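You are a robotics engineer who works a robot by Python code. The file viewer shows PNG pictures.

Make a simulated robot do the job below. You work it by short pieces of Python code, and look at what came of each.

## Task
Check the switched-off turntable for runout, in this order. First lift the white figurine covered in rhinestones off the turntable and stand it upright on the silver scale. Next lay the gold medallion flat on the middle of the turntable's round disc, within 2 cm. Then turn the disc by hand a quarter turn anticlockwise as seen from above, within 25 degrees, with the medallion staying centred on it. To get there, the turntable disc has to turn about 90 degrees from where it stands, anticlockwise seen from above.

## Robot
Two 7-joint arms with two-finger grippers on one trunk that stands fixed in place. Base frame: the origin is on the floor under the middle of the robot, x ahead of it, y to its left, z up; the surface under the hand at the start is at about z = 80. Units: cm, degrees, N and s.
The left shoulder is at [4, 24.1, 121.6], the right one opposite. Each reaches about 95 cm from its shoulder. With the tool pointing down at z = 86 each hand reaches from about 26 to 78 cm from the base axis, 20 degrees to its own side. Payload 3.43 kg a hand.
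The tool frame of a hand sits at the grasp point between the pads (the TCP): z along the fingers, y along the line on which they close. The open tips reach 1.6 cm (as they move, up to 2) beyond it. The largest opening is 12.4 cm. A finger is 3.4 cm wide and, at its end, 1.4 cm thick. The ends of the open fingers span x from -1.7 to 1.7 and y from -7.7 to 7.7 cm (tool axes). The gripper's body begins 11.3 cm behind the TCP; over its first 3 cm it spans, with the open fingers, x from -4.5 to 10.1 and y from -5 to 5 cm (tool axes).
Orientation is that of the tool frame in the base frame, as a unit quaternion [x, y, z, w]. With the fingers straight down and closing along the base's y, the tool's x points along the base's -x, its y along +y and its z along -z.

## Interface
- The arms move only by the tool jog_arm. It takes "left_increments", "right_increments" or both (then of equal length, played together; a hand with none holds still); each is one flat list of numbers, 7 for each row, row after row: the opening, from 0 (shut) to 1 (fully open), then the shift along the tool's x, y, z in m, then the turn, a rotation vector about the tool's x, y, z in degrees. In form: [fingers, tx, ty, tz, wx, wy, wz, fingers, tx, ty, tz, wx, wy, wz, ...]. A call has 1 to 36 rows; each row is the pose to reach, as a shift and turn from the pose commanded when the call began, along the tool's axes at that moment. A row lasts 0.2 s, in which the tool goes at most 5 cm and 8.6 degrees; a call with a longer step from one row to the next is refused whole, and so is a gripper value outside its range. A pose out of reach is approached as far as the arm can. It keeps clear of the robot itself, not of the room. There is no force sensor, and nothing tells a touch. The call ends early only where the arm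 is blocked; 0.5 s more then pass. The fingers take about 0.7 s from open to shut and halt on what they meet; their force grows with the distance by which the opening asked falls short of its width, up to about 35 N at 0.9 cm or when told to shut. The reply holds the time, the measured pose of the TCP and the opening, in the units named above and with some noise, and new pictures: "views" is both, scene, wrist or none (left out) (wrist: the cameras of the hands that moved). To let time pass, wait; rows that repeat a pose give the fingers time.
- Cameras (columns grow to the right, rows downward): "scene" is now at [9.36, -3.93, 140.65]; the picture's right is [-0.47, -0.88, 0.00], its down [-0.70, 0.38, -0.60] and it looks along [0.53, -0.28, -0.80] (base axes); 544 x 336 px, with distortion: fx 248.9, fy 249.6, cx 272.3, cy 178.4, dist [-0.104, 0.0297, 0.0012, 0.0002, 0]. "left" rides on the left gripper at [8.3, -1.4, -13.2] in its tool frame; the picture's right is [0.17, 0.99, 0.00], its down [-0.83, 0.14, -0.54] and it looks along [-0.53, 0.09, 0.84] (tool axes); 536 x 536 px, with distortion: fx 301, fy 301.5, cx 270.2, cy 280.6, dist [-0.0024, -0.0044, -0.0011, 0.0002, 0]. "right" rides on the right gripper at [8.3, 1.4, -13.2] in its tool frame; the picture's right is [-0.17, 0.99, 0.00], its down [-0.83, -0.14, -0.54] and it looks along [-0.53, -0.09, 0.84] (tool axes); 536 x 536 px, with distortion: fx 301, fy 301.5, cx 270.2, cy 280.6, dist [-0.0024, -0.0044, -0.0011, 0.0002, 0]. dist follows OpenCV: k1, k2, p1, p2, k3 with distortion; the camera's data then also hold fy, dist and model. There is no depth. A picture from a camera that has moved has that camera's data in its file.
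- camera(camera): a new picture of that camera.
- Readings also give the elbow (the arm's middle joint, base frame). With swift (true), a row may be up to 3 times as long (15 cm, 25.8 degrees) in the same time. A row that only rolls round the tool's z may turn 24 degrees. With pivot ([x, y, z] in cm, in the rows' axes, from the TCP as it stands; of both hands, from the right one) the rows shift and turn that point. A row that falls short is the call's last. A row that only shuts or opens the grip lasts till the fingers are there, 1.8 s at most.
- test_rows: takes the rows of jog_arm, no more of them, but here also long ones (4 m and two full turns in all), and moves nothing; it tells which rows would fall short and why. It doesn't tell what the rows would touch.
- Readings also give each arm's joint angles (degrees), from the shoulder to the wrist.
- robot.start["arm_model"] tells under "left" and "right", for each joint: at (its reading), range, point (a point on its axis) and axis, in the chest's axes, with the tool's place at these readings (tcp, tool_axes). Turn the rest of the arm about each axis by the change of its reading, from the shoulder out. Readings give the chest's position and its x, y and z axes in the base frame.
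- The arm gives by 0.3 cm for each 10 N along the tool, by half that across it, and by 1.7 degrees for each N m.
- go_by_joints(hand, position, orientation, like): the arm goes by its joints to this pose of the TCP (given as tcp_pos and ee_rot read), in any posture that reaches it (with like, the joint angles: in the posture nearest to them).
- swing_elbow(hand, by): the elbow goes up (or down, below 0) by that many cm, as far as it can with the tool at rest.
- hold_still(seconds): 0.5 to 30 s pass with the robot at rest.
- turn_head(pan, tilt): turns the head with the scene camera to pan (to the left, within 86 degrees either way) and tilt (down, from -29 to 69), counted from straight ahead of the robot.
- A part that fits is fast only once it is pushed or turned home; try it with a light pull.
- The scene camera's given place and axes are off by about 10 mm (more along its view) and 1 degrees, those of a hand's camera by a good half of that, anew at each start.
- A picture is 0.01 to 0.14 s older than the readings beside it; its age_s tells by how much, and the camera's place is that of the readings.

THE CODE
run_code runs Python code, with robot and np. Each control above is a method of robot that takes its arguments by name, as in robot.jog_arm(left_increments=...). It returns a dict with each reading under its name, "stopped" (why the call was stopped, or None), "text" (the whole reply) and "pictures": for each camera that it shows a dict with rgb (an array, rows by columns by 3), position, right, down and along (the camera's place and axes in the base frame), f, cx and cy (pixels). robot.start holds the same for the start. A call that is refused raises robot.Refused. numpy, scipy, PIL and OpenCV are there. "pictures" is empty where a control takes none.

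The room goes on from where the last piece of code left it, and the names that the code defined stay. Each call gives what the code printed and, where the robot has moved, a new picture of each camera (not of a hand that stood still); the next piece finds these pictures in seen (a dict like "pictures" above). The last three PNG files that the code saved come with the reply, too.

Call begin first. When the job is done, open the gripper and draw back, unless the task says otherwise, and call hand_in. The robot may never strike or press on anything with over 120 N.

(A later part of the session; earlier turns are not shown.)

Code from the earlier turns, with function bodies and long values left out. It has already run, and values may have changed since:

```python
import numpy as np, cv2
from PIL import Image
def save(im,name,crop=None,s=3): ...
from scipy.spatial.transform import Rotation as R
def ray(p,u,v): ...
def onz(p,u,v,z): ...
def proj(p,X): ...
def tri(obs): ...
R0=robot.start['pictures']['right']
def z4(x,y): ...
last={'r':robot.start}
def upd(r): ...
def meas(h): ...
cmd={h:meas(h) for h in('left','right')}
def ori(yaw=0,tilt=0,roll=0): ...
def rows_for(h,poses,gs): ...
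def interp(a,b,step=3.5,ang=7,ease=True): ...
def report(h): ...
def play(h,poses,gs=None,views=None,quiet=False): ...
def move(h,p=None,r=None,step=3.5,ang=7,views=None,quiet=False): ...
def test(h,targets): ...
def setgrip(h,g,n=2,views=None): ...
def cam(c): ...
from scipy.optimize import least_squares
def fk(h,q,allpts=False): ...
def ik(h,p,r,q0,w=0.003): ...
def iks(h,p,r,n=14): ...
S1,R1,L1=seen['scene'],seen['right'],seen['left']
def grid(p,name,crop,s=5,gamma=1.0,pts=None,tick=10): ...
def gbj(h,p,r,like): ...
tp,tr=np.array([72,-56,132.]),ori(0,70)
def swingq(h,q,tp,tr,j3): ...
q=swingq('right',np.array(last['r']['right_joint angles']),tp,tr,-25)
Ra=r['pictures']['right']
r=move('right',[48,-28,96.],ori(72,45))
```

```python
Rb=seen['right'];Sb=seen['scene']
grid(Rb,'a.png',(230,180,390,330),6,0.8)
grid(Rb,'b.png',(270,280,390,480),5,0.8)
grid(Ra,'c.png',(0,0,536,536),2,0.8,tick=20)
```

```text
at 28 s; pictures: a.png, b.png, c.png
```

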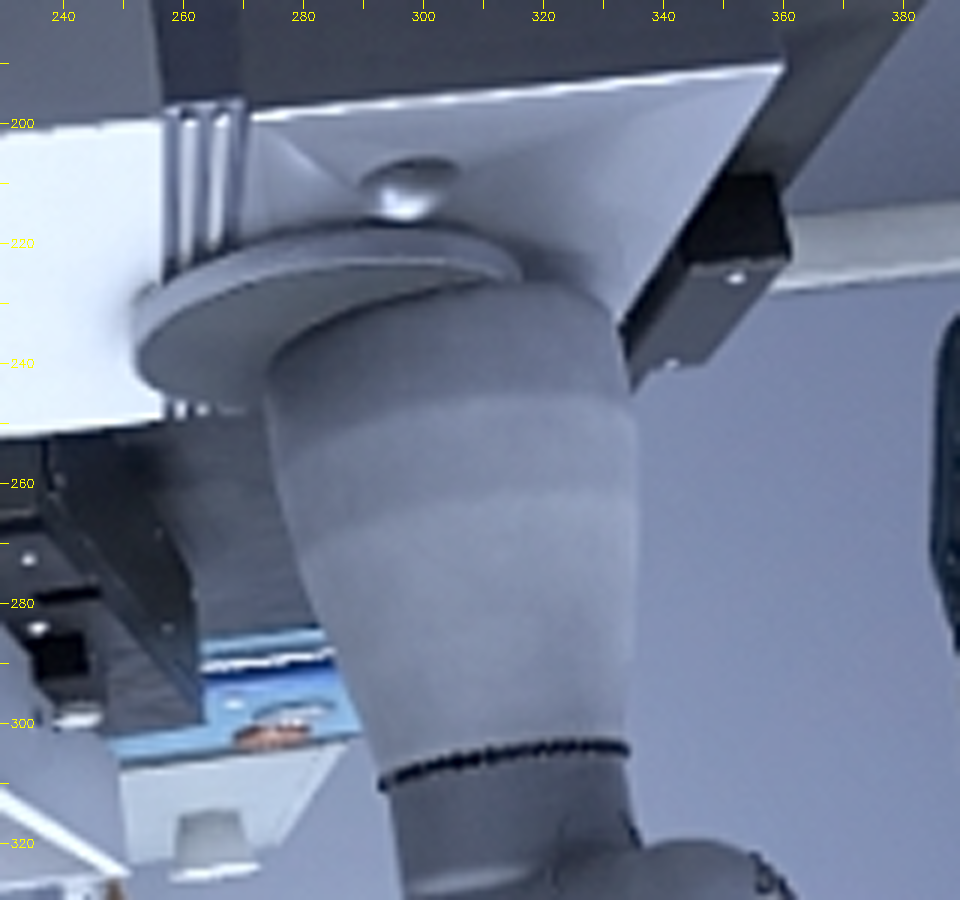

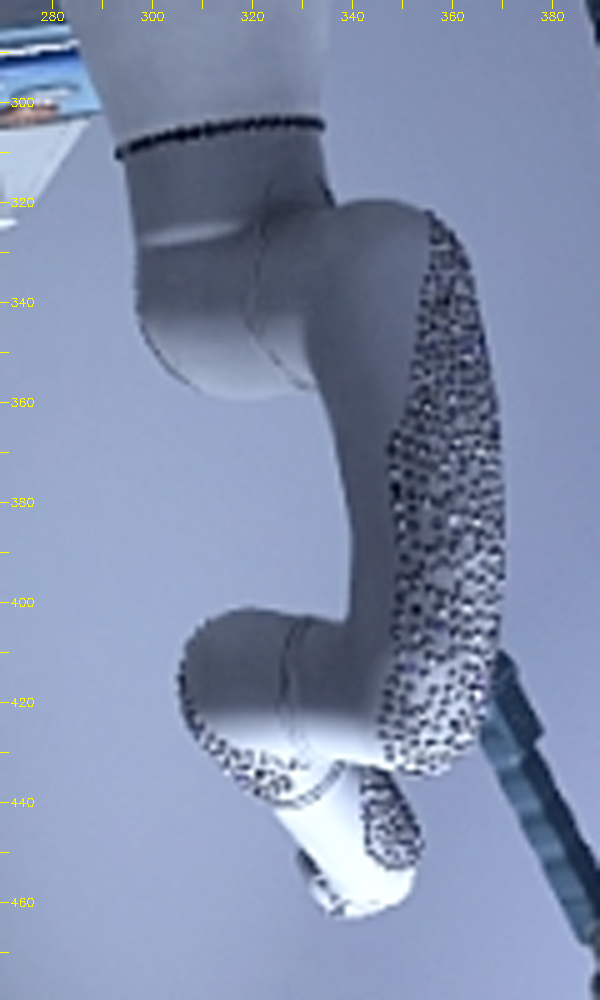

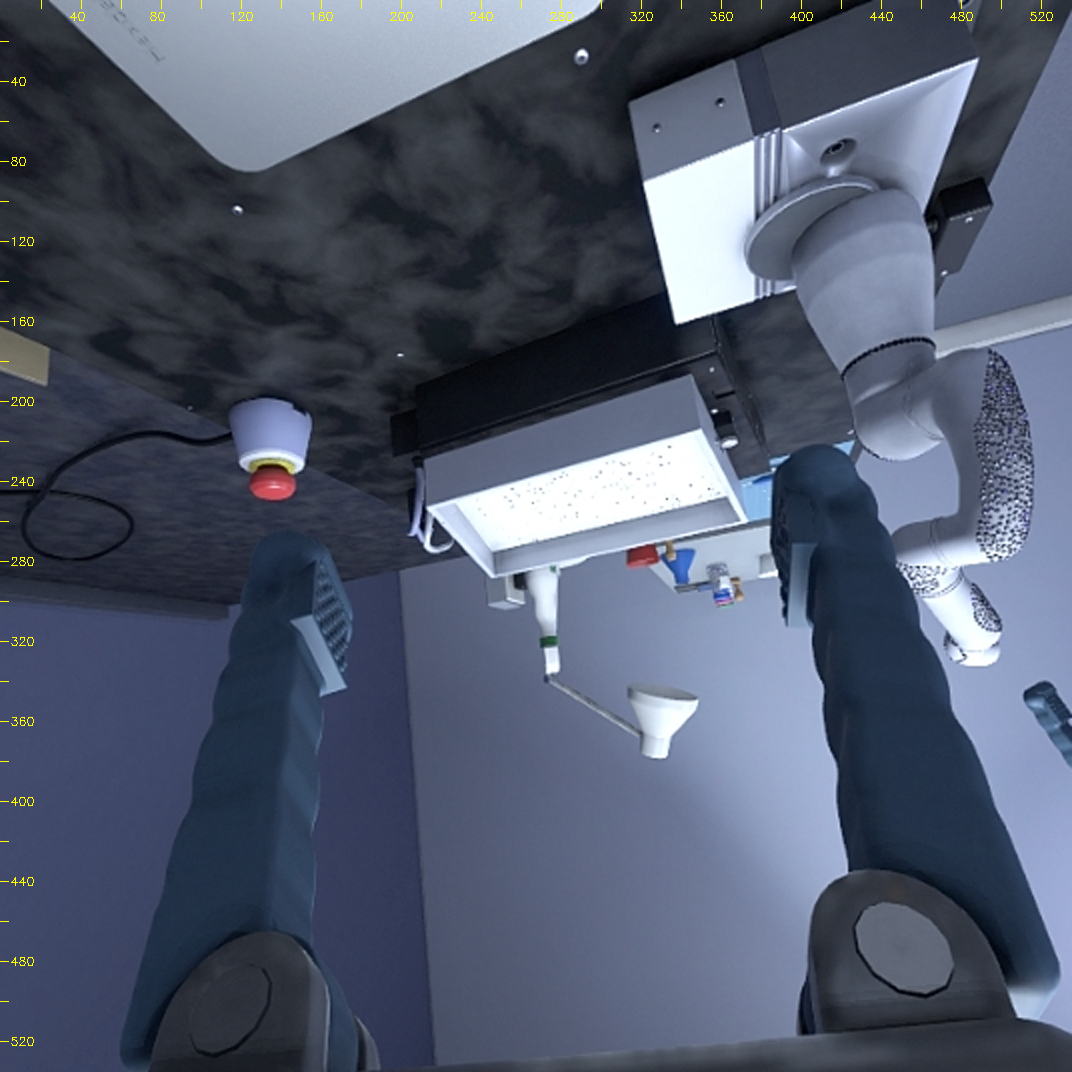

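```python
def blob(p,u,v,r=4):
    g=p['rgb'].astype(float).mean(2);u0,v0=int(round(u)),int(round(v))
    w=g[v0-r:v0+r+1,u0-r:u0+r+1];w=np.clip(w-np.median(np.concatenate([w[0],w[-1],w[:,0],w[:,-1]]))-8,0,None)**0.5
    yy,xx=np.mgrid[-r:r+1,-r:r+1];return u0+(w*xx).sum()/w.sum(),v0+(w*yy).sum()/w.sum()
def B(p,u,v,r=5):return (p,)+blob(p,u,v,r)
OBS={
'A':[B(R0,479,46),B(R1,271,198),B(Rb,238,110,6)],
'B':[B(R0,479,102),B(R1,236,207),B(Ra,290.5,28,6),B(Rb,163,128,6)],
'C':[B(R0,451,247,4),B(R1,114,212,4),B(Ra,118.5,104.5)],
'D':[B(R0,295,237,6),B(R1,79,15,7)],
'FR':[(R1,333,234),(Ra,488,29.5),(Rb,360,190)],
'BR':[(R1,245.7,237.5),(Ra,322,90.5),(Rb,195,205.5)],
'BL':[(R1,251.7,294),(Ra,338,161),(Rb,215,253.5)],
's1':[(R1,252,228),(Ra,328,64),(Rb,206.5,176)],
's2':[(R1,270,227.3),(Ra,360,51),(Rb,241,173)],
'k1':[(R1,346.5,289),(Ra,484,109),(Rb,352,225.5)],
'k2':[(R1,343,308),(Ra,471.5,136),(Rb,341,240)],
}
def corr(p,x):
    M=np.stack([p['right'],p['down'],p['along']],1);M=R.from_matrix(M).as_matrix()
    M2=M@R.from_rotvec(np.radians(x[3:6])).as_matrix()
    q=dict(p);q['position']=np.array(p['position'])+M@x[:3];q['right'],q['down'],q['along']=M2.T;return q
def ba(OBS,sig=0.7):
    ks=list(OBS);X0=np.array([tri(OBS[k])[0] for k in ks])
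    def f(x):
        res=[x[:3]/0.5,x[3:6]/0.5];X=x[6:].reshape(-1,3)
        for k,Xk in zip(ks,X):
            for p,u,v in OBS[k]: res.append((proj(corr(p,x),Xk)[0]-[u,v])/sig)
        return np.concatenate(res)
    x0=np.concatenate([np.zeros(6),X0.ravel()]);s=least_squares(f,x0,loss='soft_l1')
    print('rms before',np.sqrt(np.mean(f(x0)[6:]**2))*sig,'after',np.sqrt(np.mean(s.fun[6:]**2))*sig,'x',s.x[:6],'sd',np.sqrt(np.diag(np.linalg.inv(s.jac.T@s.jac)))[:6])
    PT=dict(zip(ks,s.x[6:].reshape(-1,3)))
    for k in ks:print(k,PT[k])
    return s.x[:6],PT
XR,PT=ba(OBS)
```

```text
rms before 2.3258873918613503 after 0.3449585961243257 x [-0.69 -0.3  -0.47  0.18  0.59  0.9 ] sd [0.13 0.27 0.09 0.26 0.11 0.13]
A [ 50.99 -23.88  79.93]
B [ 57.24 -25.6   79.89]
C [ 76.83 -35.86  79.8 ]
D [ 59.94 -57.23  77.55]
FR [ 43.6  -15.12  85.69]
BR [ 57.01 -22.39  85.83]
BL [ 63.33 -10.04  85.69]
s1 [ 55.95 -21.91  83.05]
s2 [ 53.06 -20.48  83.09]
k1 [46.56  2.48 82.44]
k2 [49.35  8.03 82.43]
at 28 s; pictures: none, as the robot has not moved
```

```python
OBS['D']=[B(R0,303,292,5),B(R1,79,15,7)]
XR,PT=ba(OBS)
cR0,cR1,cRa,cRb=[corr(p,XR) for p in (R0,R1,Ra,Rb)]
def circ(c,r,n=360):
    a=np.linspace(0,2*np.pi,n,endpoint=False);return np.stack([c[0]+r*np.cos(a),c[1]+r*np.sin(a),np.full(n,c[2])],1)
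def fitcirc(obs,x0):
    def f(x):
        res=[]
        for p,pts in obs:
            uv=proj(p,circ(x[:3],x[3],1440))
            for q in pts:
                d=np.linalg.norm(uv-q,axis=1);i=d.argmin();t=uv[(i+1)%1440]-uv[i-1];t/=np.linalg.norm(t);e=np.array(q)-uv[i]
                res.append(t[0]*e[1]-t[1]*e[0])
        return np.array(res)
    s=least_squares(f,x0,diff_step=1e-4);print(s.x,'rms',np.sqrt(np.mean(s.fun**2)));return s.x
disc=fitcirc([(cRb,[(252.5,238),(260,231.5),(275,225.5),(290,223),(305,223.5),(313,225.5),(260,245.5)]),(cRa,[(375,126),(385,111),(400,100.5),(420,93.5),(435,93.5),(380,137),(392,139.5)]),(cR1,[(275.8,271),(283,260),(296,256),(308,259),(280,281)])],[53,-12.5,87,3.8])
foot=fitcirc([(cRb,[(274.5,241),(285,233.5),(300,229),(315,226.5),(326,228),(331,232)]),(cRa,[(397,123),(405,111),(420,100),(440,94),(455,98)]),(cR1,[(289,275),(296,266.5),(310,262),(322,266)])],[51,-11,87,3.5])
ring=fitcirc([(cRb,[(293,310),(303,306.5),(315,304.3),(326,303.7),(334,304.5)]),(cRa,[(423,189),(432,179),(445,172.5),(458,170),(466,172)]),(cR1,[(300.5,308),(305,302),(315,298.7),(323,300.5)])],[51,-10,96,2.3])
grid(cRb,'a.png',(230,180,390,330),6,0.8,pts=np.concatenate([proj(cRb,circ(x[:3],x[3],40)) for x in (disc,foot,ring)]))
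print('medal',onz(cR1,335,80,80.3),[onz(cR1,u,v,80.3) for u,v in [(314.5,85),(355.5,76),(337,57),(333,104)]])
print('scale',[onz(cR0,u,v,81.5) for u,v in [(335,98),(468,84),(340,253),(440,236)]],[onz(cR1,u,v,81.5) for u,v in [(78,88),(238,80),(248,195),(121,203)]])
```

```text
rms before 14.431017495275972 after 0.5532441940110723 x [-0.4  -1.78 -0.79 -1.22  0.55  0.75] sd [0.15 0.2  0.08 0.19 0.14 0.15]
A [ 51.05 -23.07  78.29]
B [ 57.62 -24.73  78.17]
C [ 78.21 -35.12  77.9 ]
D [ 43.8  -50.03 117.92]
FR [ 43.38 -14.41  84.52]
BR [ 57.09 -21.78  84.66]
BL [63.54 -9.24 84.93]
s1 [ 56.09 -21.13  81.72]
s2 [ 53.11 -19.67  81.76]
k1 [46.46  3.55 81.63]
k2 [49.33  9.22 81.76]
[ 52.72 -10.69  85.7    3.82] rms 0.38325908458147784
[51.11 -9.09 85.92  3.42] rms 0.9978171554039987
[51.07 -8.93 94.4   2.32] rms 0.5129181071107158
medal [ 34.26 -35.08  80.3 ] [array([ 36.96, -35.94,  80.3 ]), array([ 31.64, -34.11,  80.3 ]), array([ 33.11, -37.37,  80.3 ]), array([ 35.57, -32.45,  80.3 ])]
scale [array([ 44.95, -41.33,  81.5 ]), array([ 53.47, -26.82,  81.5 ]), array([ 65.37, -51.62,  81.5 ]), array([ 72.38, -36.66,  81.5 ])] [array([ 64.41, -51.64,  81.5 ]), array([ 45.64, -41.85,  81.5 ]), array([ 53.34, -27.17,  81.5 ]), array([ 72.72, -36.96,  81.5 ])]
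at 28 s; pictures: a.png
```

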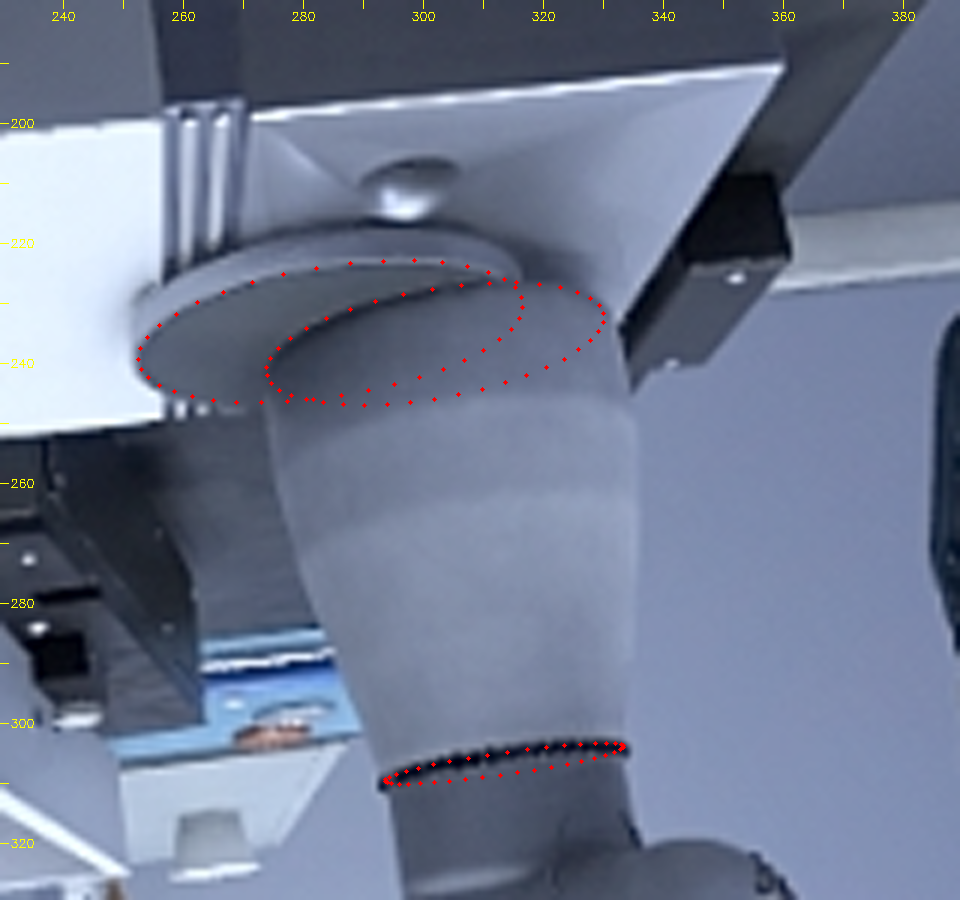

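```python
del OBS['D']
XR,PT=ba(OBS)
cR0,cR1,cRa,cRb=[corr(p,XR) for p in (R0,R1,Ra,Rb)]
disc=fitcirc([(cRb,[(252.5,238),(260,231.5),(275,225.5),(290,223),(305,223.5),(313,225.5),(260,245.5)]),(cRa,[(375,126),(385,111),(400,100.5),(420,93.5),(435,93.5),(380,137),(392,139.5)]),(cR1,[(275.8,271),(283,260),(296,256),(308,259),(280,281)])],[53,-12.5,87,3.8])
foot=fitcirc([(cRb,[(274.5,241),(285,233.5),(300,229),(315,226.5),(326,228),(331,232)]),(cRa,[(397,123),(405,111),(420,100),(440,94),(455,98)]),(cR1,[(289,275),(296,266.5),(310,262),(322,266)])],[51,-11,87,3.5])
ring=fitcirc([(cRb,[(293,310),(303,306.5),(315,304.3),(326,303.7),(334,304.5)]),(cRa,[(423,189),(432,179),(445,172.5),(458,170),(466,172)]),(cR1,[(300.5,308),(305,302),(315,298.7),(323,300.5)])],[51,-10,96,2.3])
print('medal',onz(cR1,335,80,80.3),[onz(cR1,u,v,80.3) for u,v in [(314.5,85),(355.5,76),(337,57),(333,104)]])
for z in (81,81.5,82):print('scale',[onz(cR0,u,v,z) for u,v in [(335,98),(468,84),(340,253),(440,236)]],[onz(cR1,u,v,z) for u,v in [(238,80),(248,195),(78,88),(121,203)]])
# silhouette profile of the figurine, on the plane through its axis
def onaxisplane(p,u,v,c):
    o,d=ray(p,u,v);n=np.array([c[0],c[1],0])-np.array([o[0],o[1],0]);n/=np.linalg.norm(n)
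    X=o+d*((np.array([c[0],c[1],0])-o)@n)/(d@n);return np.array([(X-np.array([c[0],c[1],0]))@np.cross(n,[0,0,1]),X[2]])
for u,v in [(274,243),(276,258),(279,272),(285,290),(293,310),(297,330),(298,343),(320,359),(332,233),(335,248),(336,265),(335,290),(334,304),(336,321),(346,319.5),(360,326),(370,380),(355,434),(320,401),(340,463)]:
    print((u,v),onaxisplane(cRb,u,v,ring))
```

```text
rms before 2.3665725014967585 after 0.3379344922128075 x [-0.73 -0.36 -0.47  0.11  0.63  0.93] sd [0.14 0.28 0.09 0.27 0.12 0.14]
A [ 51.01 -23.88  79.9 ]
B [ 57.28 -25.58  79.84]
C [ 76.83 -35.85  79.8 ]
FR [ 43.62 -15.08  85.65]
BR [ 57.04 -22.36  85.79]
BL [ 63.37 -10.    85.66]
s1 [ 55.99 -21.87  83.  ]
s2 [ 53.1  -20.44  83.04]
k1 [46.58  2.54 82.43]
k2 [49.37  8.1  82.42]
[ 52.84 -11.42  86.62   3.69] rms 0.46426990951156677
[51.28 -9.77 86.82  3.36] rms 0.6983841227076129
[51.41 -9.32 95.04  2.27] rms 0.6418710316832696
medal [ 34.44 -34.91  80.3 ] [array([ 37.17, -35.8 ,  80.3 ]), array([ 31.78, -33.93,  80.3 ]), array([ 33.26, -37.22,  80.3 ]), array([ 35.77, -32.28,  80.3 ])]
scale [array([ 45.24, -41.54,  81.  ]), array([ 54.  , -26.69,  81.  ]), array([ 65.78, -52.05,  81.  ]), array([ 72.98, -36.92,  81.  ])] [array([ 46.02, -41.69,  81.  ]), array([ 53.79, -26.87,  81.  ]), array([ 65.14, -51.7 ,  81.  ]), array([ 73.35, -36.83,  81.  ])]
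scale [array([ 45.17, -41.62,  81.5 ]), array([ 53.84, -26.93,  81.5 ]), array([ 65.49, -52.01,  81.5 ]), array([ 72.61, -37.05,  81.5 ])] [array([ 45.96, -41.75,  81.5 ]), array([ 53.65, -27.08,  81.5 ]), array([ 64.88, -51.65,  81.5 ]), array([ 73.01, -36.93,  81.5 ])]
scale [array([ 45.1 , -41.69,  82.  ]), array([ 53.67, -27.17,  82.  ]), array([ 65.19, -51.97,  82.  ]), array([ 72.24, -37.18,  82.  ])] [array([ 45.9 , -41.81,  82.  ]), array([ 53.51, -27.29,  82.  ]), array([ 64.63, -51.61,  82.  ]), array([ 72.67, -37.04,  82.  ])]
(274, 243) [ 3.44 86.58]
(276, 258) [ 3.45 88.49]
(279, 272) [ 3.33 90.26]
(285, 290) [ 2.94 92.52]
(293, 310) [ 2.36 94.97]
(297, 330) [ 2.25 97.28]
(298, 343) [ 2.35 98.72]
(320, 359) [  0.22 100.75]
(332, 233) [-3.57 86.65]
(335, 248) [-3.59 88.53]
(336, 265) [-3.34 90.57]
(335, 290) [-2.72 93.44]
(334, 304) [-2.33 95.  ]
(336, 321) [-2.21 96.91]
(346, 319.5) [-3.32 96.9 ]
(360, 326) [-4.68 97.82]
(370, 380) [ -4.62 103.54]
(355, 434) [ -2.09 108.63]
(320, 401) [  0.94 105.06]
(340, 463) [ -0.08 111.21]
at 28 s; pictures: none, as the robot has not moved
```

```python
for k,o in {
 'shoulder_in':[(cRb,315,341),(cRa,447,213),(cR1,314,326),(L1,178,366)],
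 'shoulder_out':[(cRb,348,338),(cRa,490,196),(cR1,335,311),(L1,154,365)],
 'elbow_out':[(cRb,354,419),(cRa,495,266),(cR1,336,350),(L1,141,408)],
 'elbow_in':[(cRb,320,416),(cRa,460,272),(cR1,315,361),(L1,162,408)],
 'wrist':[(cRb,342,452),(cRa,486,318),(cR1,337,410),(L1,159,429)]}.items(): print(k,tri(o),tri(o[:3]))
print('socket',[onz(cR0,u,v,80) for u,v in [(220,272),(222,291),(208,269)]])
print('scale z',tri([(cR0,400,114),(cR1,228,146),(cRb,103,10)]))
grid(cR0,'a.png',(320,70,490,270),5,2.0)
grid(cRb,'b.png',(0,0,260,150),4,1)
```

```text
shoulder_in (array([ 51.72, -10.13,  99.05]), [2.8, 0.3, 1.1, 1.1]) (array([51.88, -9.52, 98.79]), [0.7, 0.5, 0.5])
shoulder_out (array([ 47.65, -11.81,  99.29]), [4.1, 2.4, 0.6, 1.0]) (array([ 47.7 , -11.34,  99.08]), [2.3, 2.9, 0.8])
elbow_out (array([ 48.43, -13.15, 106.52]), [4.8, 3.0, 1.8, 3.0]) (array([ 48.63, -12.42, 106.29]), [1.6, 1.0, 0.5])
elbow_in (array([ 51.72, -12.12, 106.25]), [3.3, 2.4, 3.4, 2.5]) (array([ 52.02, -11.38, 106.07]), [0.7, 2.8, 1.7])
wrist (array([ 51.47,  -7.17, 111.25]), [3.7, 4.2, 4.2, 4.2]) (array([ 51.84,  -6.12, 111.1 ]), [1.8, 2.9, 2.0])
socket [array([ 56.79, -71.6 ,  80.  ]), array([ 60.17, -74.05,  80.  ]), array([ 55.03, -72.92,  80.  ])]
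scale z (array([ 51.18, -36.07,  84.21]), [1.4, 1.0, 5.9])
at 28 s; pictures: a.png, b.png
```

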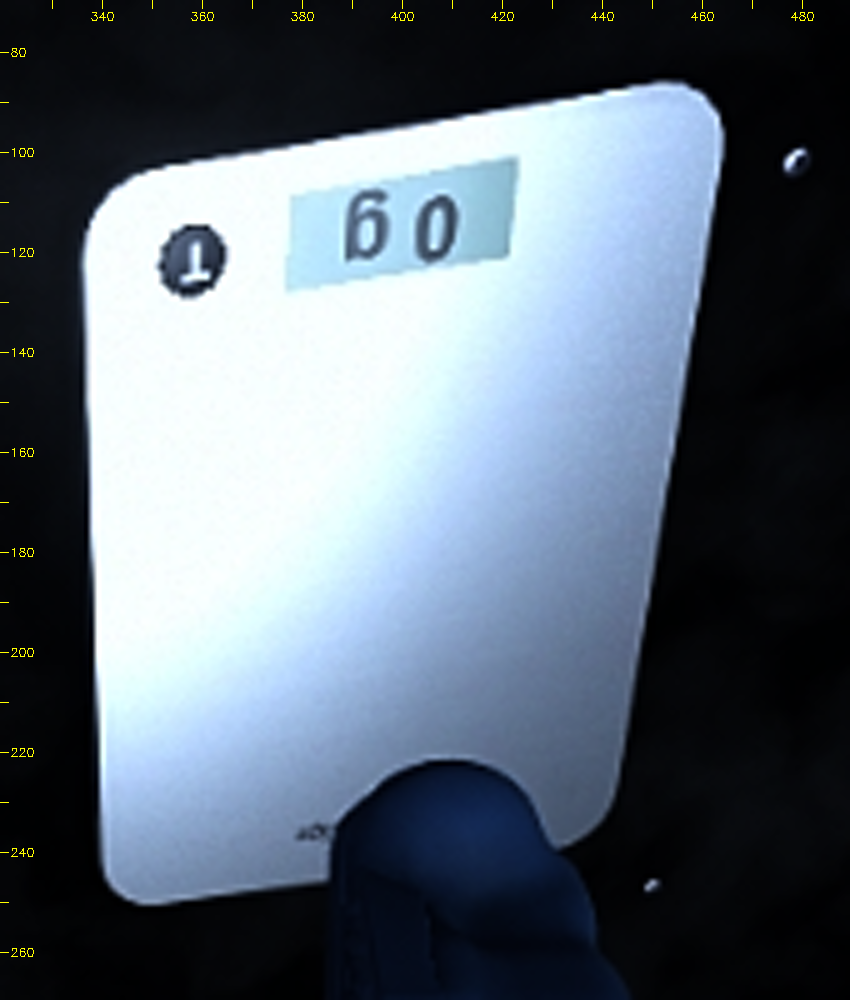

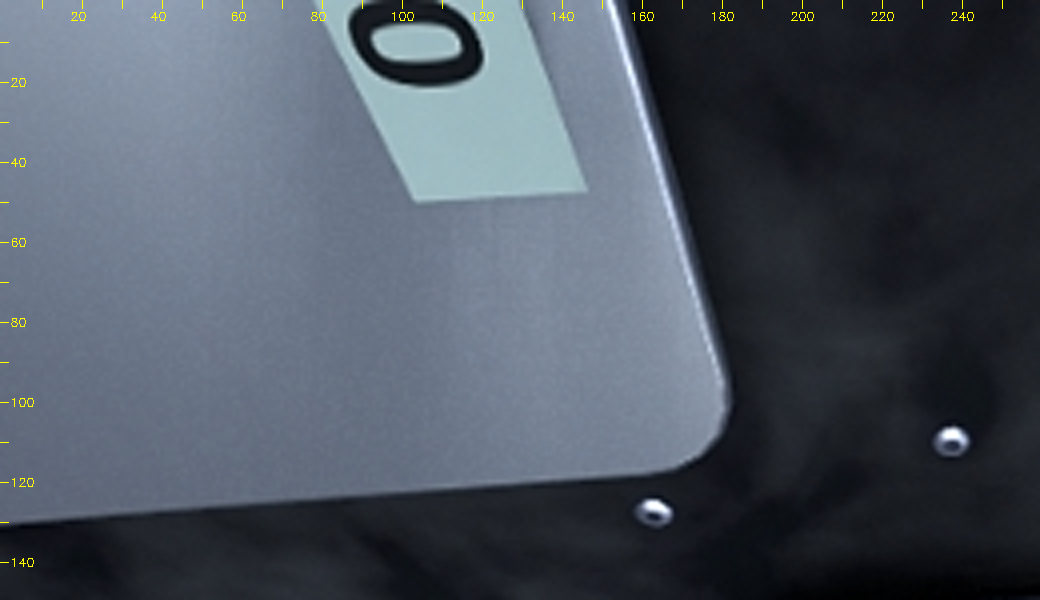

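```python
print(tri([(cR0,423.3,100.7),(cRb,146.2,47.2)]),tri([(cR0,421.4,120.8),(cRb,102.8,49.8)]))
grid(cR1,'a.png',(190,70,290,220),6,2.0)
print(tri([(cR0,358,121.5),(cR1,223,105)]))
```

```text
(array([ 52.08, -32.5 ,  82.03]), [0.1, 0.3]) (array([ 54.21, -33.52,  81.93]), [0.1, 0.3])
(array([ 49.71, -40.13,  79.96]), [0.2, 0.2])
at 28 s; pictures: a.png
```

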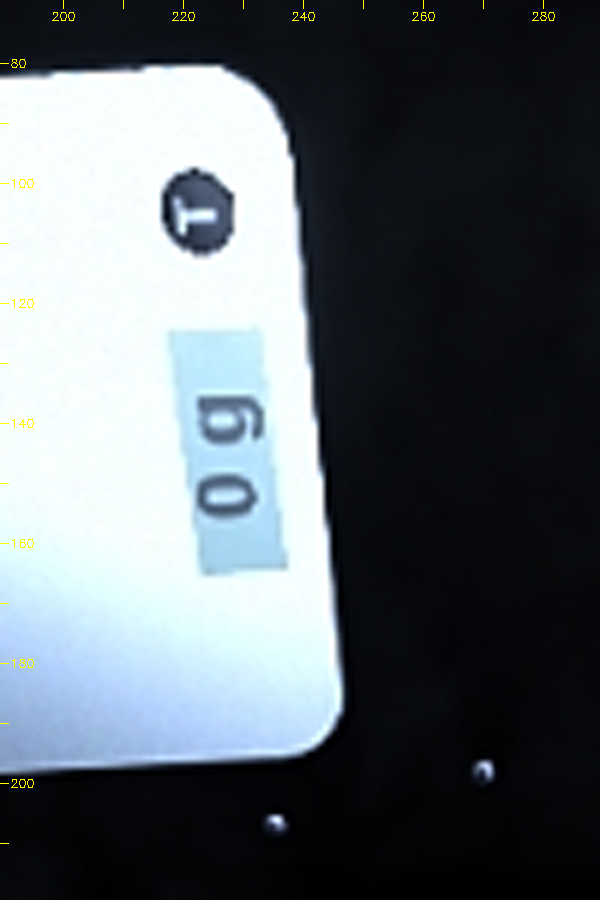

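```python
G=np.array([51.33,-9.6,90.0]);RG=ori(92,54);hd=np.array([np.cos(np.radians(92)),np.sin(np.radians(92)),0])
test('right',[(G-hd*9+[0,0,2],RG),(G,RG),(G+[0,0,5],RG),(np.array([60.3,-40,93]),ori(65,54)),(np.array([60.3,-40,85.3]),ori(65,54))])
r=move('right',G-hd*9+[0,0,2],RG,step=2.5,views='wrist')
Rc=r['pictures']['right'];cRc=corr(Rc,XR)
p,q=meas('right')
pads=[p+q.apply([x,y,z]) for y in(-6.2,6.2) for x in(-1.2,0,1.2) for z in (-1.5,0,1.6)]
grid(cRc,'a.png',(100,140,460,440),3,0.8,pts=np.concatenate([proj(cRc,circ(x[:3],x[3],40)) for x in (disc,foot,ring)]+[proj(cRc,pads)]))
```

```text
every row is in reach
right pos [ 51.69 -18.61  92.03] err [ 0.05 -0.02  0.03] rot err [ 0.18 -0.19  0.17] open 12.42 J [36.3, 47.9, -34.7, 93.0, 134.7, -92.8, -40.3] elb [21.36, -49.93, 102.03] t 29.9
at 30 s; pictures: scene, right, a.png
```

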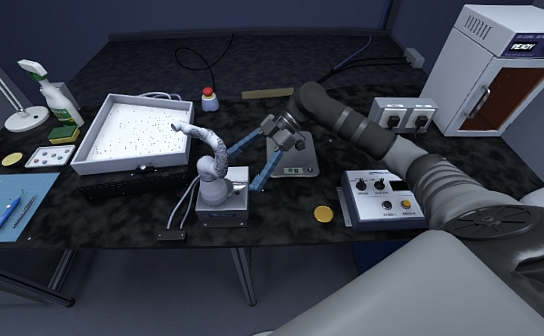

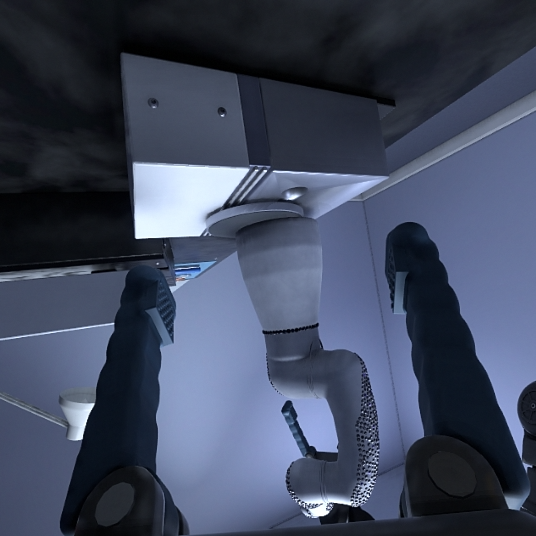

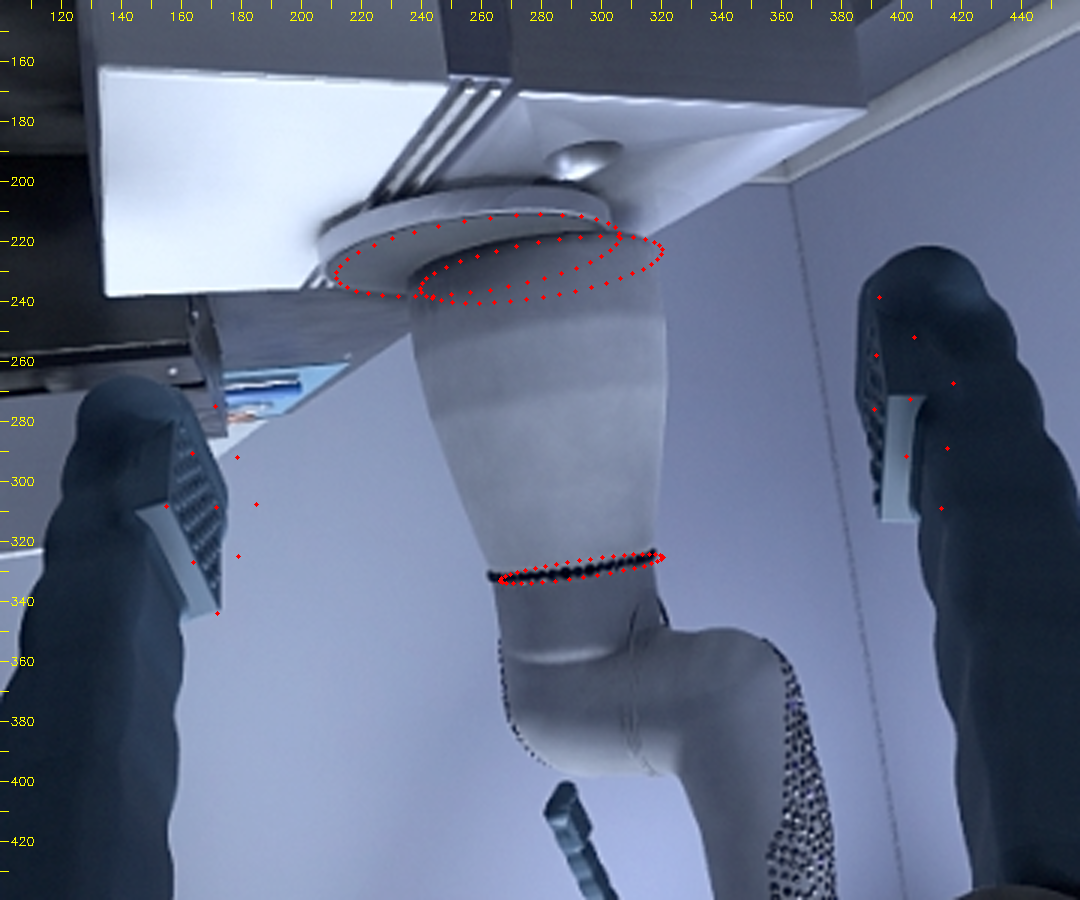

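```python
grid(Rc,'a.png',(130,260,200,360),9,0.7,tick=5)
grid(Rc,'b.png',(370,220,440,325),9,0.7,tick=5)
grid(Rc,'c.png',(110,40,410,250),4,0.8)
```

```text
at 30 s; pictures: a.png, b.png, c.png
```

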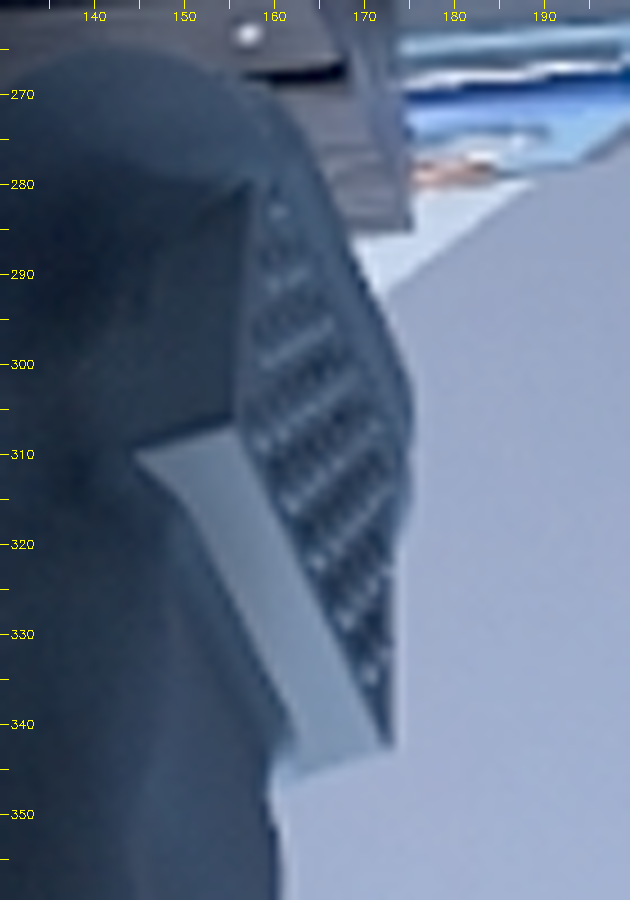

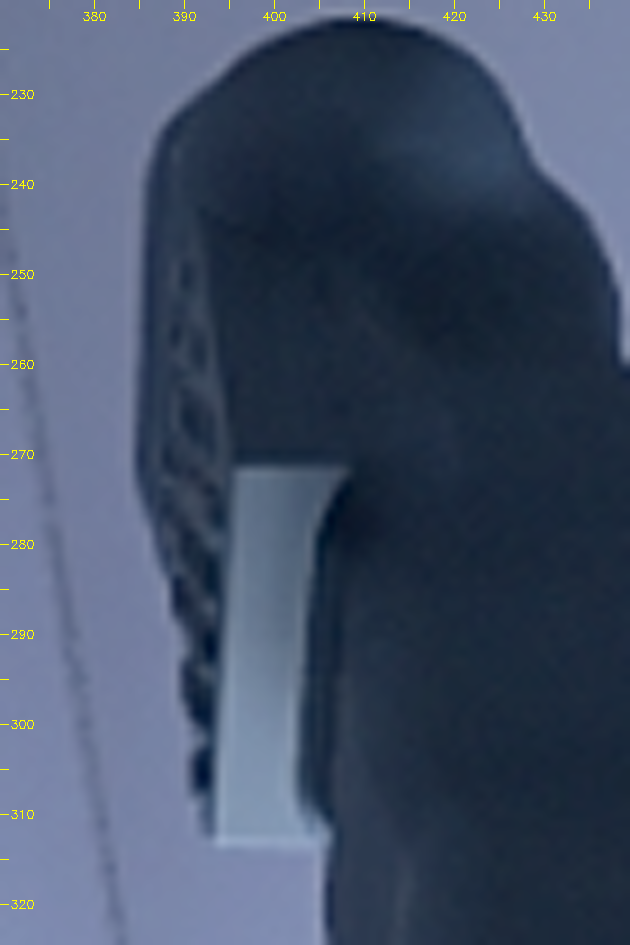

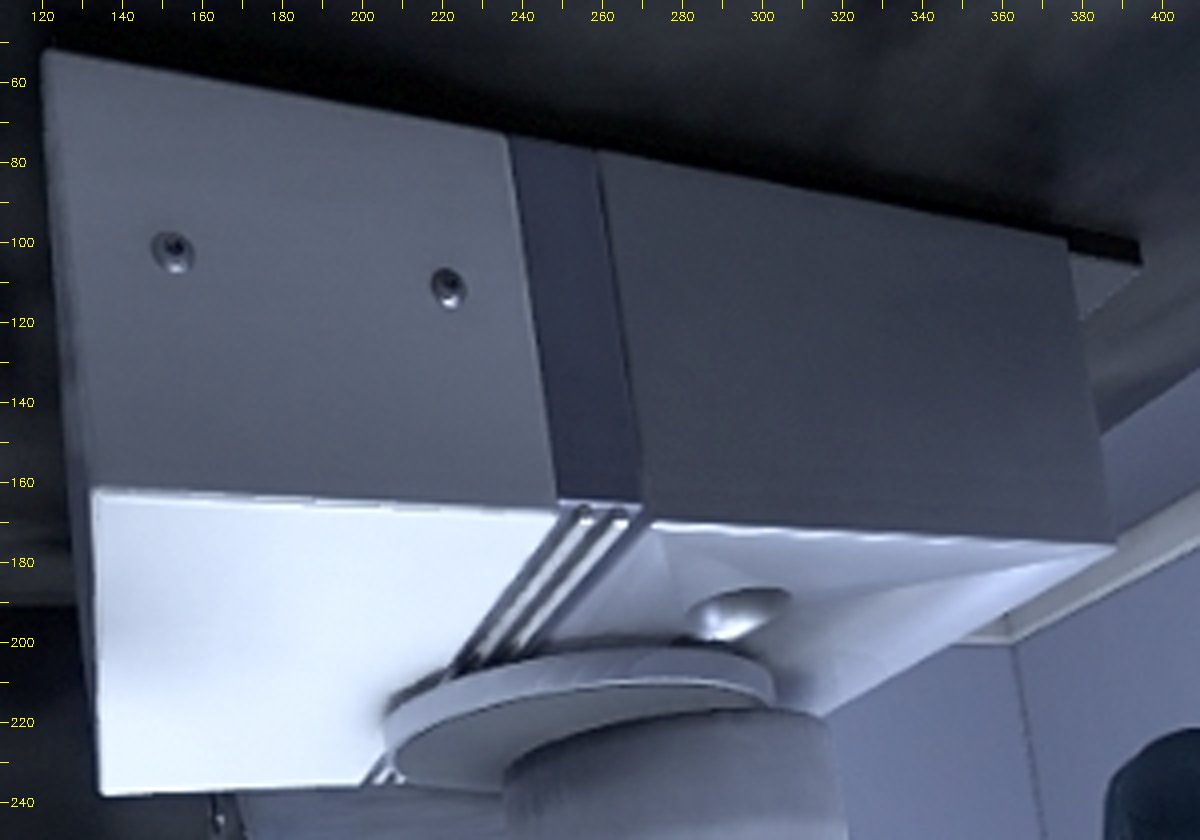

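```python
OBS['FR'].append((Rc,388.5,176));OBS['BR'].append((Rc,132.7,162));OBS['BL'].append((Rc,134.8,238.3));OBS['s1'].append((Rc,152.5,102.5));OBS['s2'].append((Rc,221.5,111.5))
pc,qc=meas('right')
PADOBS=[((1,-1),(155.7,306.7)),((-1,-1),(173,342.5)),((1,1),(395.5,271.2)),((-1,1),(393.3,313.5))]
def ba2(OBS,sig=0.7):
    ks=list(OBS);X0=np.array([tri(OBS[k])[0] for k in ks])
    def f(x):
        res=[x[:3]/0.5,x[3:6]/0.5,[(x[7]-6.25)/0.08]];X=x[9:].reshape(-1,3)
        for (sx,sy),uv in PADOBS: res.append((proj(corr(Rc,x),pc+qc.apply([sx*x[6],sy*x[7],x[8]]))[0]-uv)/0.6)
        for k,Xk in zip(ks,X):
            for p,u,v in OBS[k]: res.append((proj(corr(p,x),Xk)[0]-[u,v])/sig)
        return np.concatenate(res)
    x0=np.concatenate([np.zeros(6),[1,6.2,-1],X0.ravel()]);s=least_squares(f,x0,loss='soft_l1')
    print('rms',np.sqrt(np.mean(s.fun[7:]**2))*sig,'x',s.x[:9],'sd',np.sqrt(np.diag(np.linalg.inv(s.jac.T@s.jac)))[:9],'padres',s.fun[7:15])
    PT=dict(zip(ks,s.x[9:].reshape(-1,3)))
    for k in ks:print(k,PT[k])
    return s.x[:6],PT
XR,PT=ba2(OBS)
cR0,cR1,cRa,cRb,cRc=[corr(p,XR) for p in (R0,R1,Ra,Rb,Rc)]
disc=fitcirc([(cRc,[(207.8,230),(220,221),(240,214.5),(260,211),(280,210.5),(300,215),(215,235.5)]),(cRb,[(252.5,238),(260,231.5),(275,225.5),(290,223),(305,223.5),(313,225.5),(260,245.5)]),(cRa,[(375,126),(385,111),(400,100.5),(420,93.5),(435,93.5),(380,137),(392,139.5)]),(cR1,[(275.8,271),(283,260),(296,256),(308,259),(280,281)])],[53,-12.5,87,3.8])
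foot=fitcirc([(cRc,[(235,233),(250,225),(270,219.5),(295,217),(315,219)]),(cRb,[(274.5,241),(285,233.5),(300,229),(315,226.5),(326,228),(331,232)]),(cRa,[(397,123),(405,111),(420,100),(440,94),(455,98)]),(cR1,[(289,275),(296,266.5),(310,262),(322,266)])],[51,-11,87,3.5])
print('axis', tri([(cRc,290.3,328),(cRb,313.5,307.2),(cRa,444.5,180.7),(cR1,313,309)]))
print(tri([(cR0,423.3,100.7),(cRb,146.2,47.2)]),tri([(cR0,421.4,120.8),(cRb,102.8,49.8)]))
for u,v in [(236.5,248),(321,243),(241,274),(321,267)]:print(onaxisplane(cRc,u,v,foot))
```

```text
rms 0.606386193776105 x [-0.21 -0.4  -0.5   0.13  0.35  0.49  1.22  5.69 -1.5 ] sd [0.04 0.17 0.08 0.15 0.11 0.07 0.03 0.08 0.22] padres [ 0.18 -0.1   0.03  0.81  0.49 -0.04 -0.08 -0.88]
A [ 50.79 -23.79  79.86]
B [ 57.11 -25.47  79.8 ]
C [ 76.86 -35.7   79.68]
FR [ 43.43 -14.96  85.5 ]
BR [ 56.9  -22.16  85.65]
BL [63.19 -9.89 85.61]
s1 [ 55.91 -21.68  82.78]
s2 [ 53.02 -20.12  82.72]
k1 [46.41  2.48 82.3 ]
k2 [49.21  8.02 82.28]
[ 52.68 -11.24  86.48   3.71] rms 0.569467676213725
[51.16 -9.33 86.58  3.48] rms 0.9511355771071299
axis (array([51.16, -9.19, 94.93]), [0.4, 1.0, 0.9, 0.9])
(array([ 52.11, -32.12,  81.5 ]), [0.6, 1.3]) (array([ 54.26, -33.18,  81.46]), [0.3, 0.8])
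[ 3.6  87.61]
[-3.53 88.26]
[ 3.51 89.87]
[-3.23 90.25]
at 30 s; pictures: none, as the robot has not moved
```

```python
G=np.array([51.16,-9.35,89.8])
r=move('right',G-hd*4.5+[0,0,0.7],RG,step=1.5,quiet=True)
r=move('right',G,RG,step=1.2,views='both')
Rd=r['pictures']['right'];cRd=corr(Rd,XR);p,q=meas('right')
axis=[[G[0],G[1],z] for z in np.arange(86.5,100,1)]
grid(cRd,'a.png',(100,140,460,500),3,0.8,pts=np.concatenate([proj(cRd,circ(x[:3],x[3],40)) for x in (disc,foot)]+[proj(cRd,axis)]))
grid(r['pictures']['scene'],'b.png',(160,100,320,240),6,0.8)
```

```text
right pos [51.08 -9.22 89.66] err [-0.08  0.13 -0.14] rot err [ 0.15 -0.16  0.1 ] open 12.42 J [35.5, 39.2, -38.2, 96.8, 122.3, -86.2, -35.0] elb [23.02, -45.93, 98.89] t 33.1
at 33 s; pictures: scene, right, a.png, b.png
```

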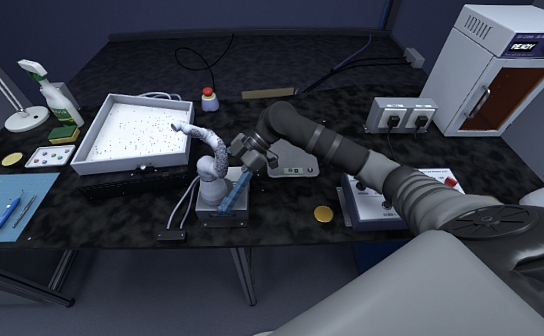

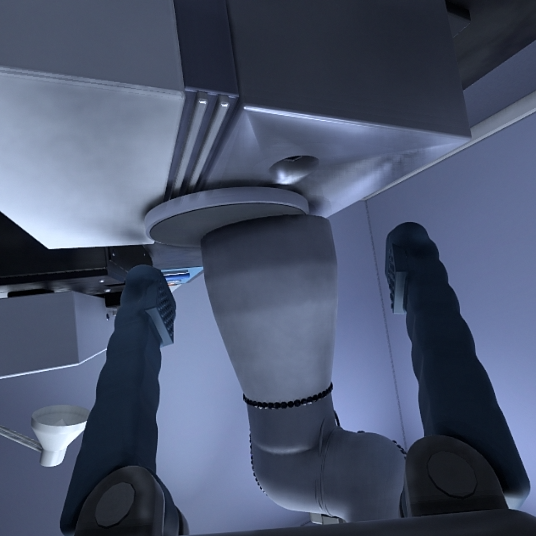

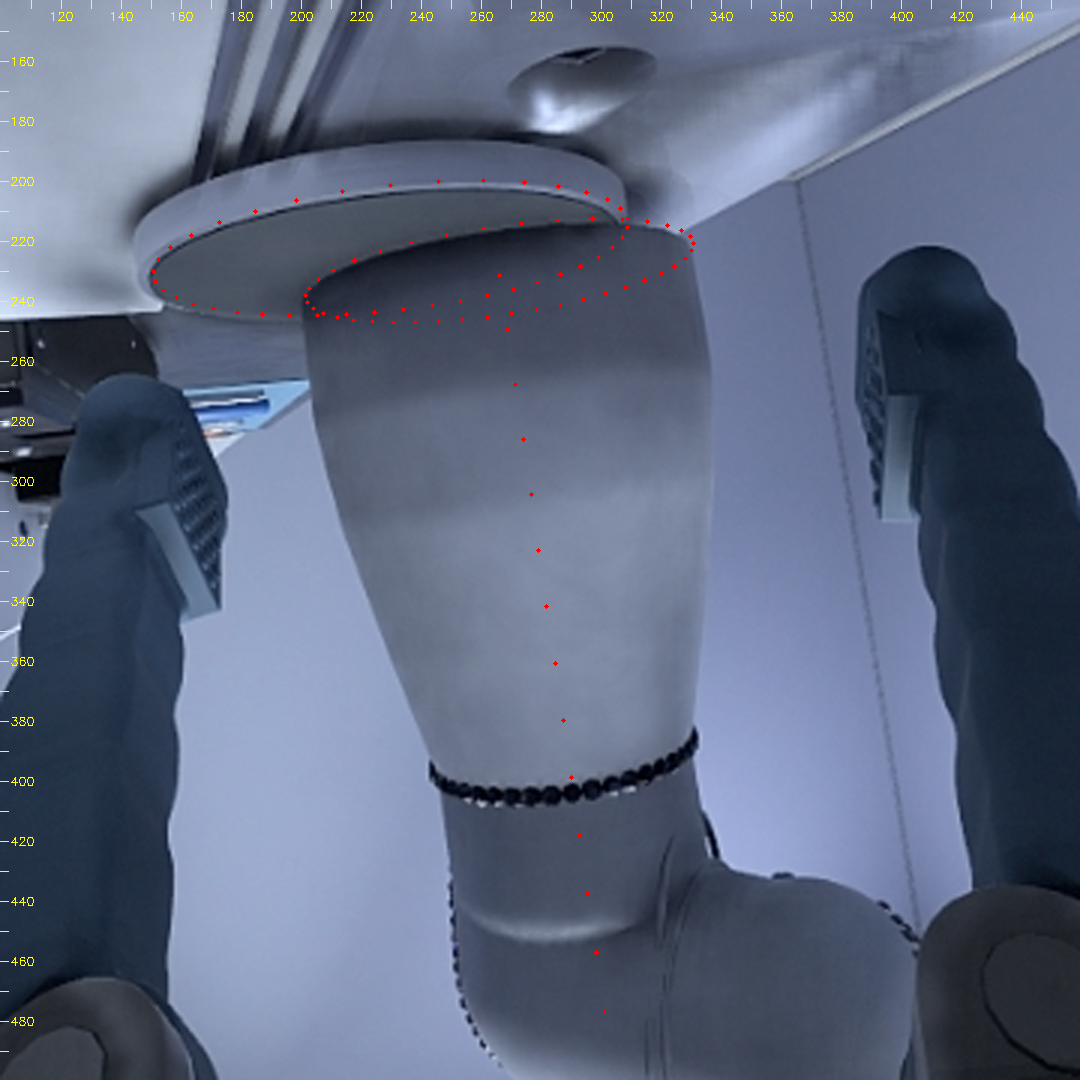

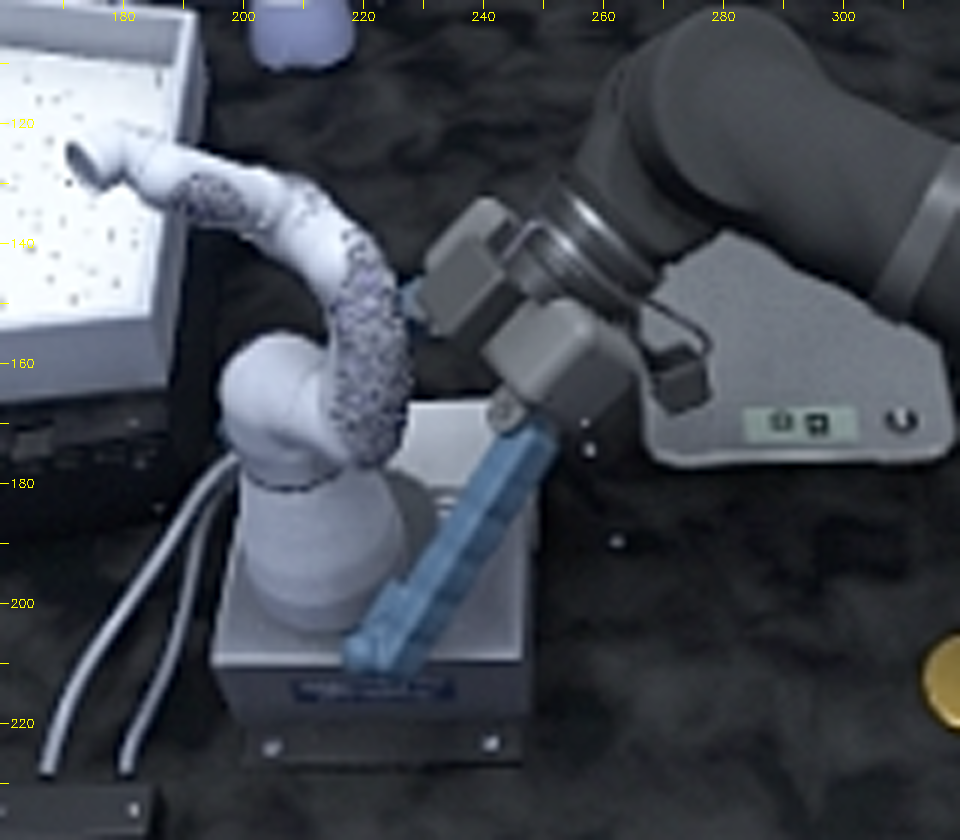

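```python
r=upd(robot.swing_elbow(hand='right',by=9));report('right')
G=G+[0.2,0,0]
r=move('right',G,RG,step=1)
gs=[0.85,0.72,0.66,0.62,0.59,0.56,0.53,0.50,0.46,0.42,0.40,0.40]
r=play('right',[cmd['right']]*len(gs),gs,views='both')
Re=r['pictures']['right']
```

```text
right pos [51.07 -9.19 89.69] err [-0.09  0.16 -0.11] rot err [ 0.11 -0.19 -0.01] open 12.42 J [54.4, 49.4, -68.2, 96.8, 132.2, -64.2, -48.3] elb [25.65, -50.06, 107.58] t 34.4  
right pos [51.3  -9.34 89.77] err [-0.06  0.01 -0.03] rot err [ 0.11 -0.19 -0.01] open 12.42 J [54.5, 49.2, -68.1, 96.4, 132.3, -64.4, -48.3] elb [25.67, -50.01, 107.28] t 35.0  
right pos [51.3  -9.34 89.78] err [-0.06  0.01 -0.02] rot err [ 0.11 -0.05  0.07] open 7.06 J [54.5, 49.2, -68.1, 96.4, 132.4, -64.6, -48.3] elb [25.81, -49.92, 107.18] t 37.9
at 38 s; pictures: scene, right
```

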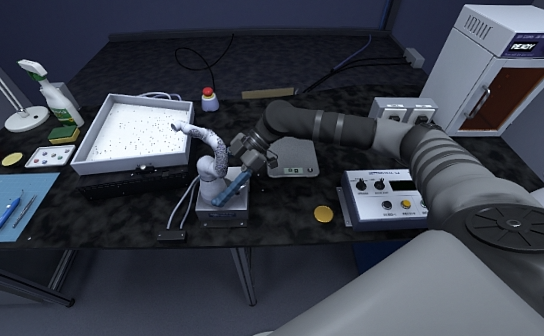

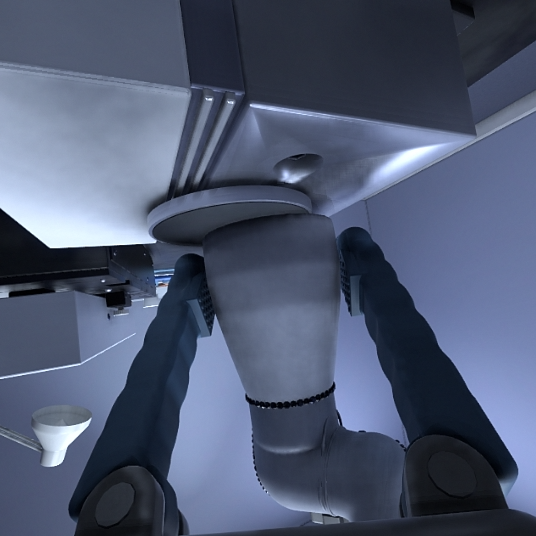

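```python
r=move('right',G+[0,0,2],RG,step=0.5,views='both')
Rf=r['pictures']['right']
Image.fromarray(np.concatenate([Re['rgb'],Rf['rgb']],1)).save('a.png')
```

```text
right pos [51.31 -9.39 91.69] err [-0.05 -0.04 -0.11] rot err [ 0.15 -0.16  0.1 ] open 7.06 J [56.2, 49.8, -67.7, 97.9, 132.9, -65.5, -45.9] elb [26.12, -50.24, 108.03] t 39.5
at 39 s; pictures: scene, right, a.png
```

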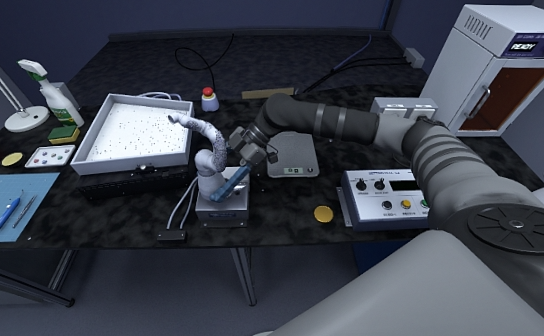

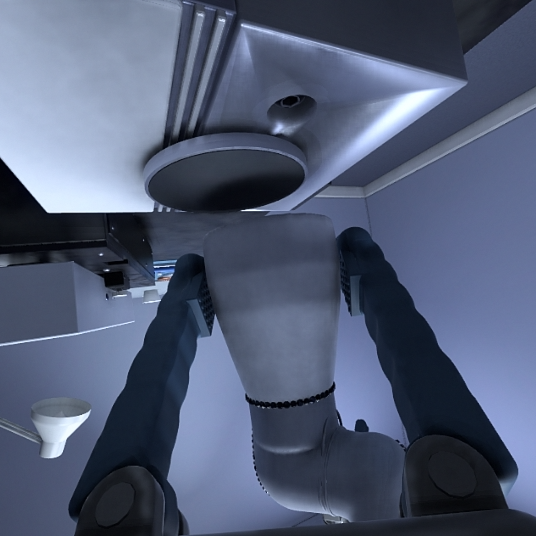

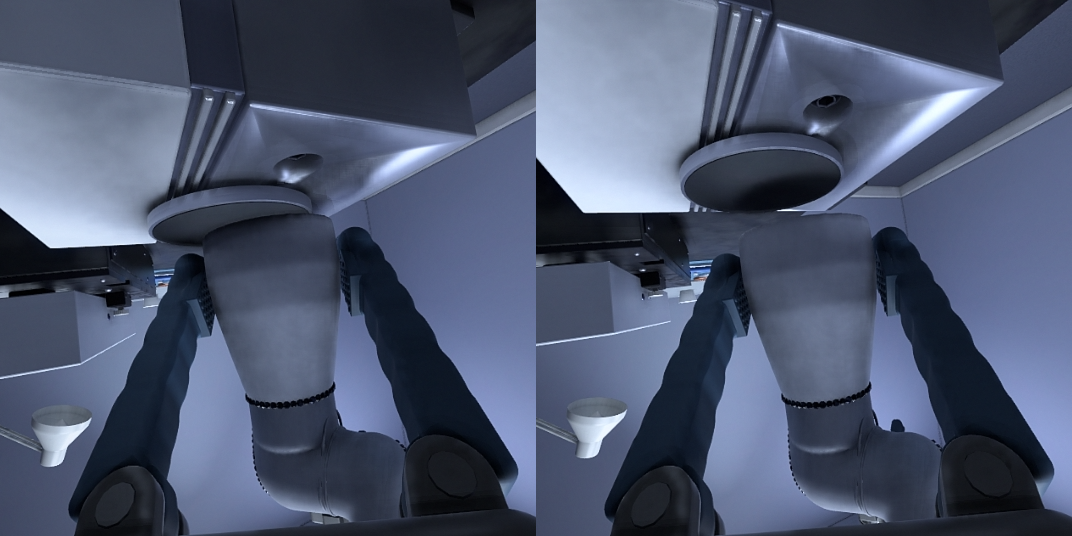

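```python
r=move('right',G+[0,0,5],RG,step=1.2,quiet=True)
RP=ori(72,54)
r=move('right',[60.0,-39.8,94.8],RP,step=2,ang=3,views='wrist');Rg=r['pictures']['right']
r=move('right',[60.0,-39.8,88.3],RP,step=1.2,views='both');Rh=r['pictures']['right']
Image.fromarray(Rg['rgb']).save('a.png')
grid(r['pictures']['scene'],'b.png',(230,90,390,230),6,0.8)
```

```text
right pos [ 59.91 -39.73  94.68] err [-0.09  0.07 -0.12] rot err [-0.16  0.31  0.25] open 7.06 J [56.8, 63.0, -58.3, 66.4, 155.1, -87.1, -57.5] elb [20.9, -55.7, 112.61] t 45.0  
right pos [ 60.07 -39.81  88.33] err [ 0.07 -0.01  0.03] rot err [-0.14  0.2  -0.27] open 7.06 J [48.3, 58.0, -51.2, 60.7, 151.1, -86.7, -62.7] elb [21.19, -54.28, 108.74] t 46.9
at 47 s; pictures: scene, right, a.png, b.png
```

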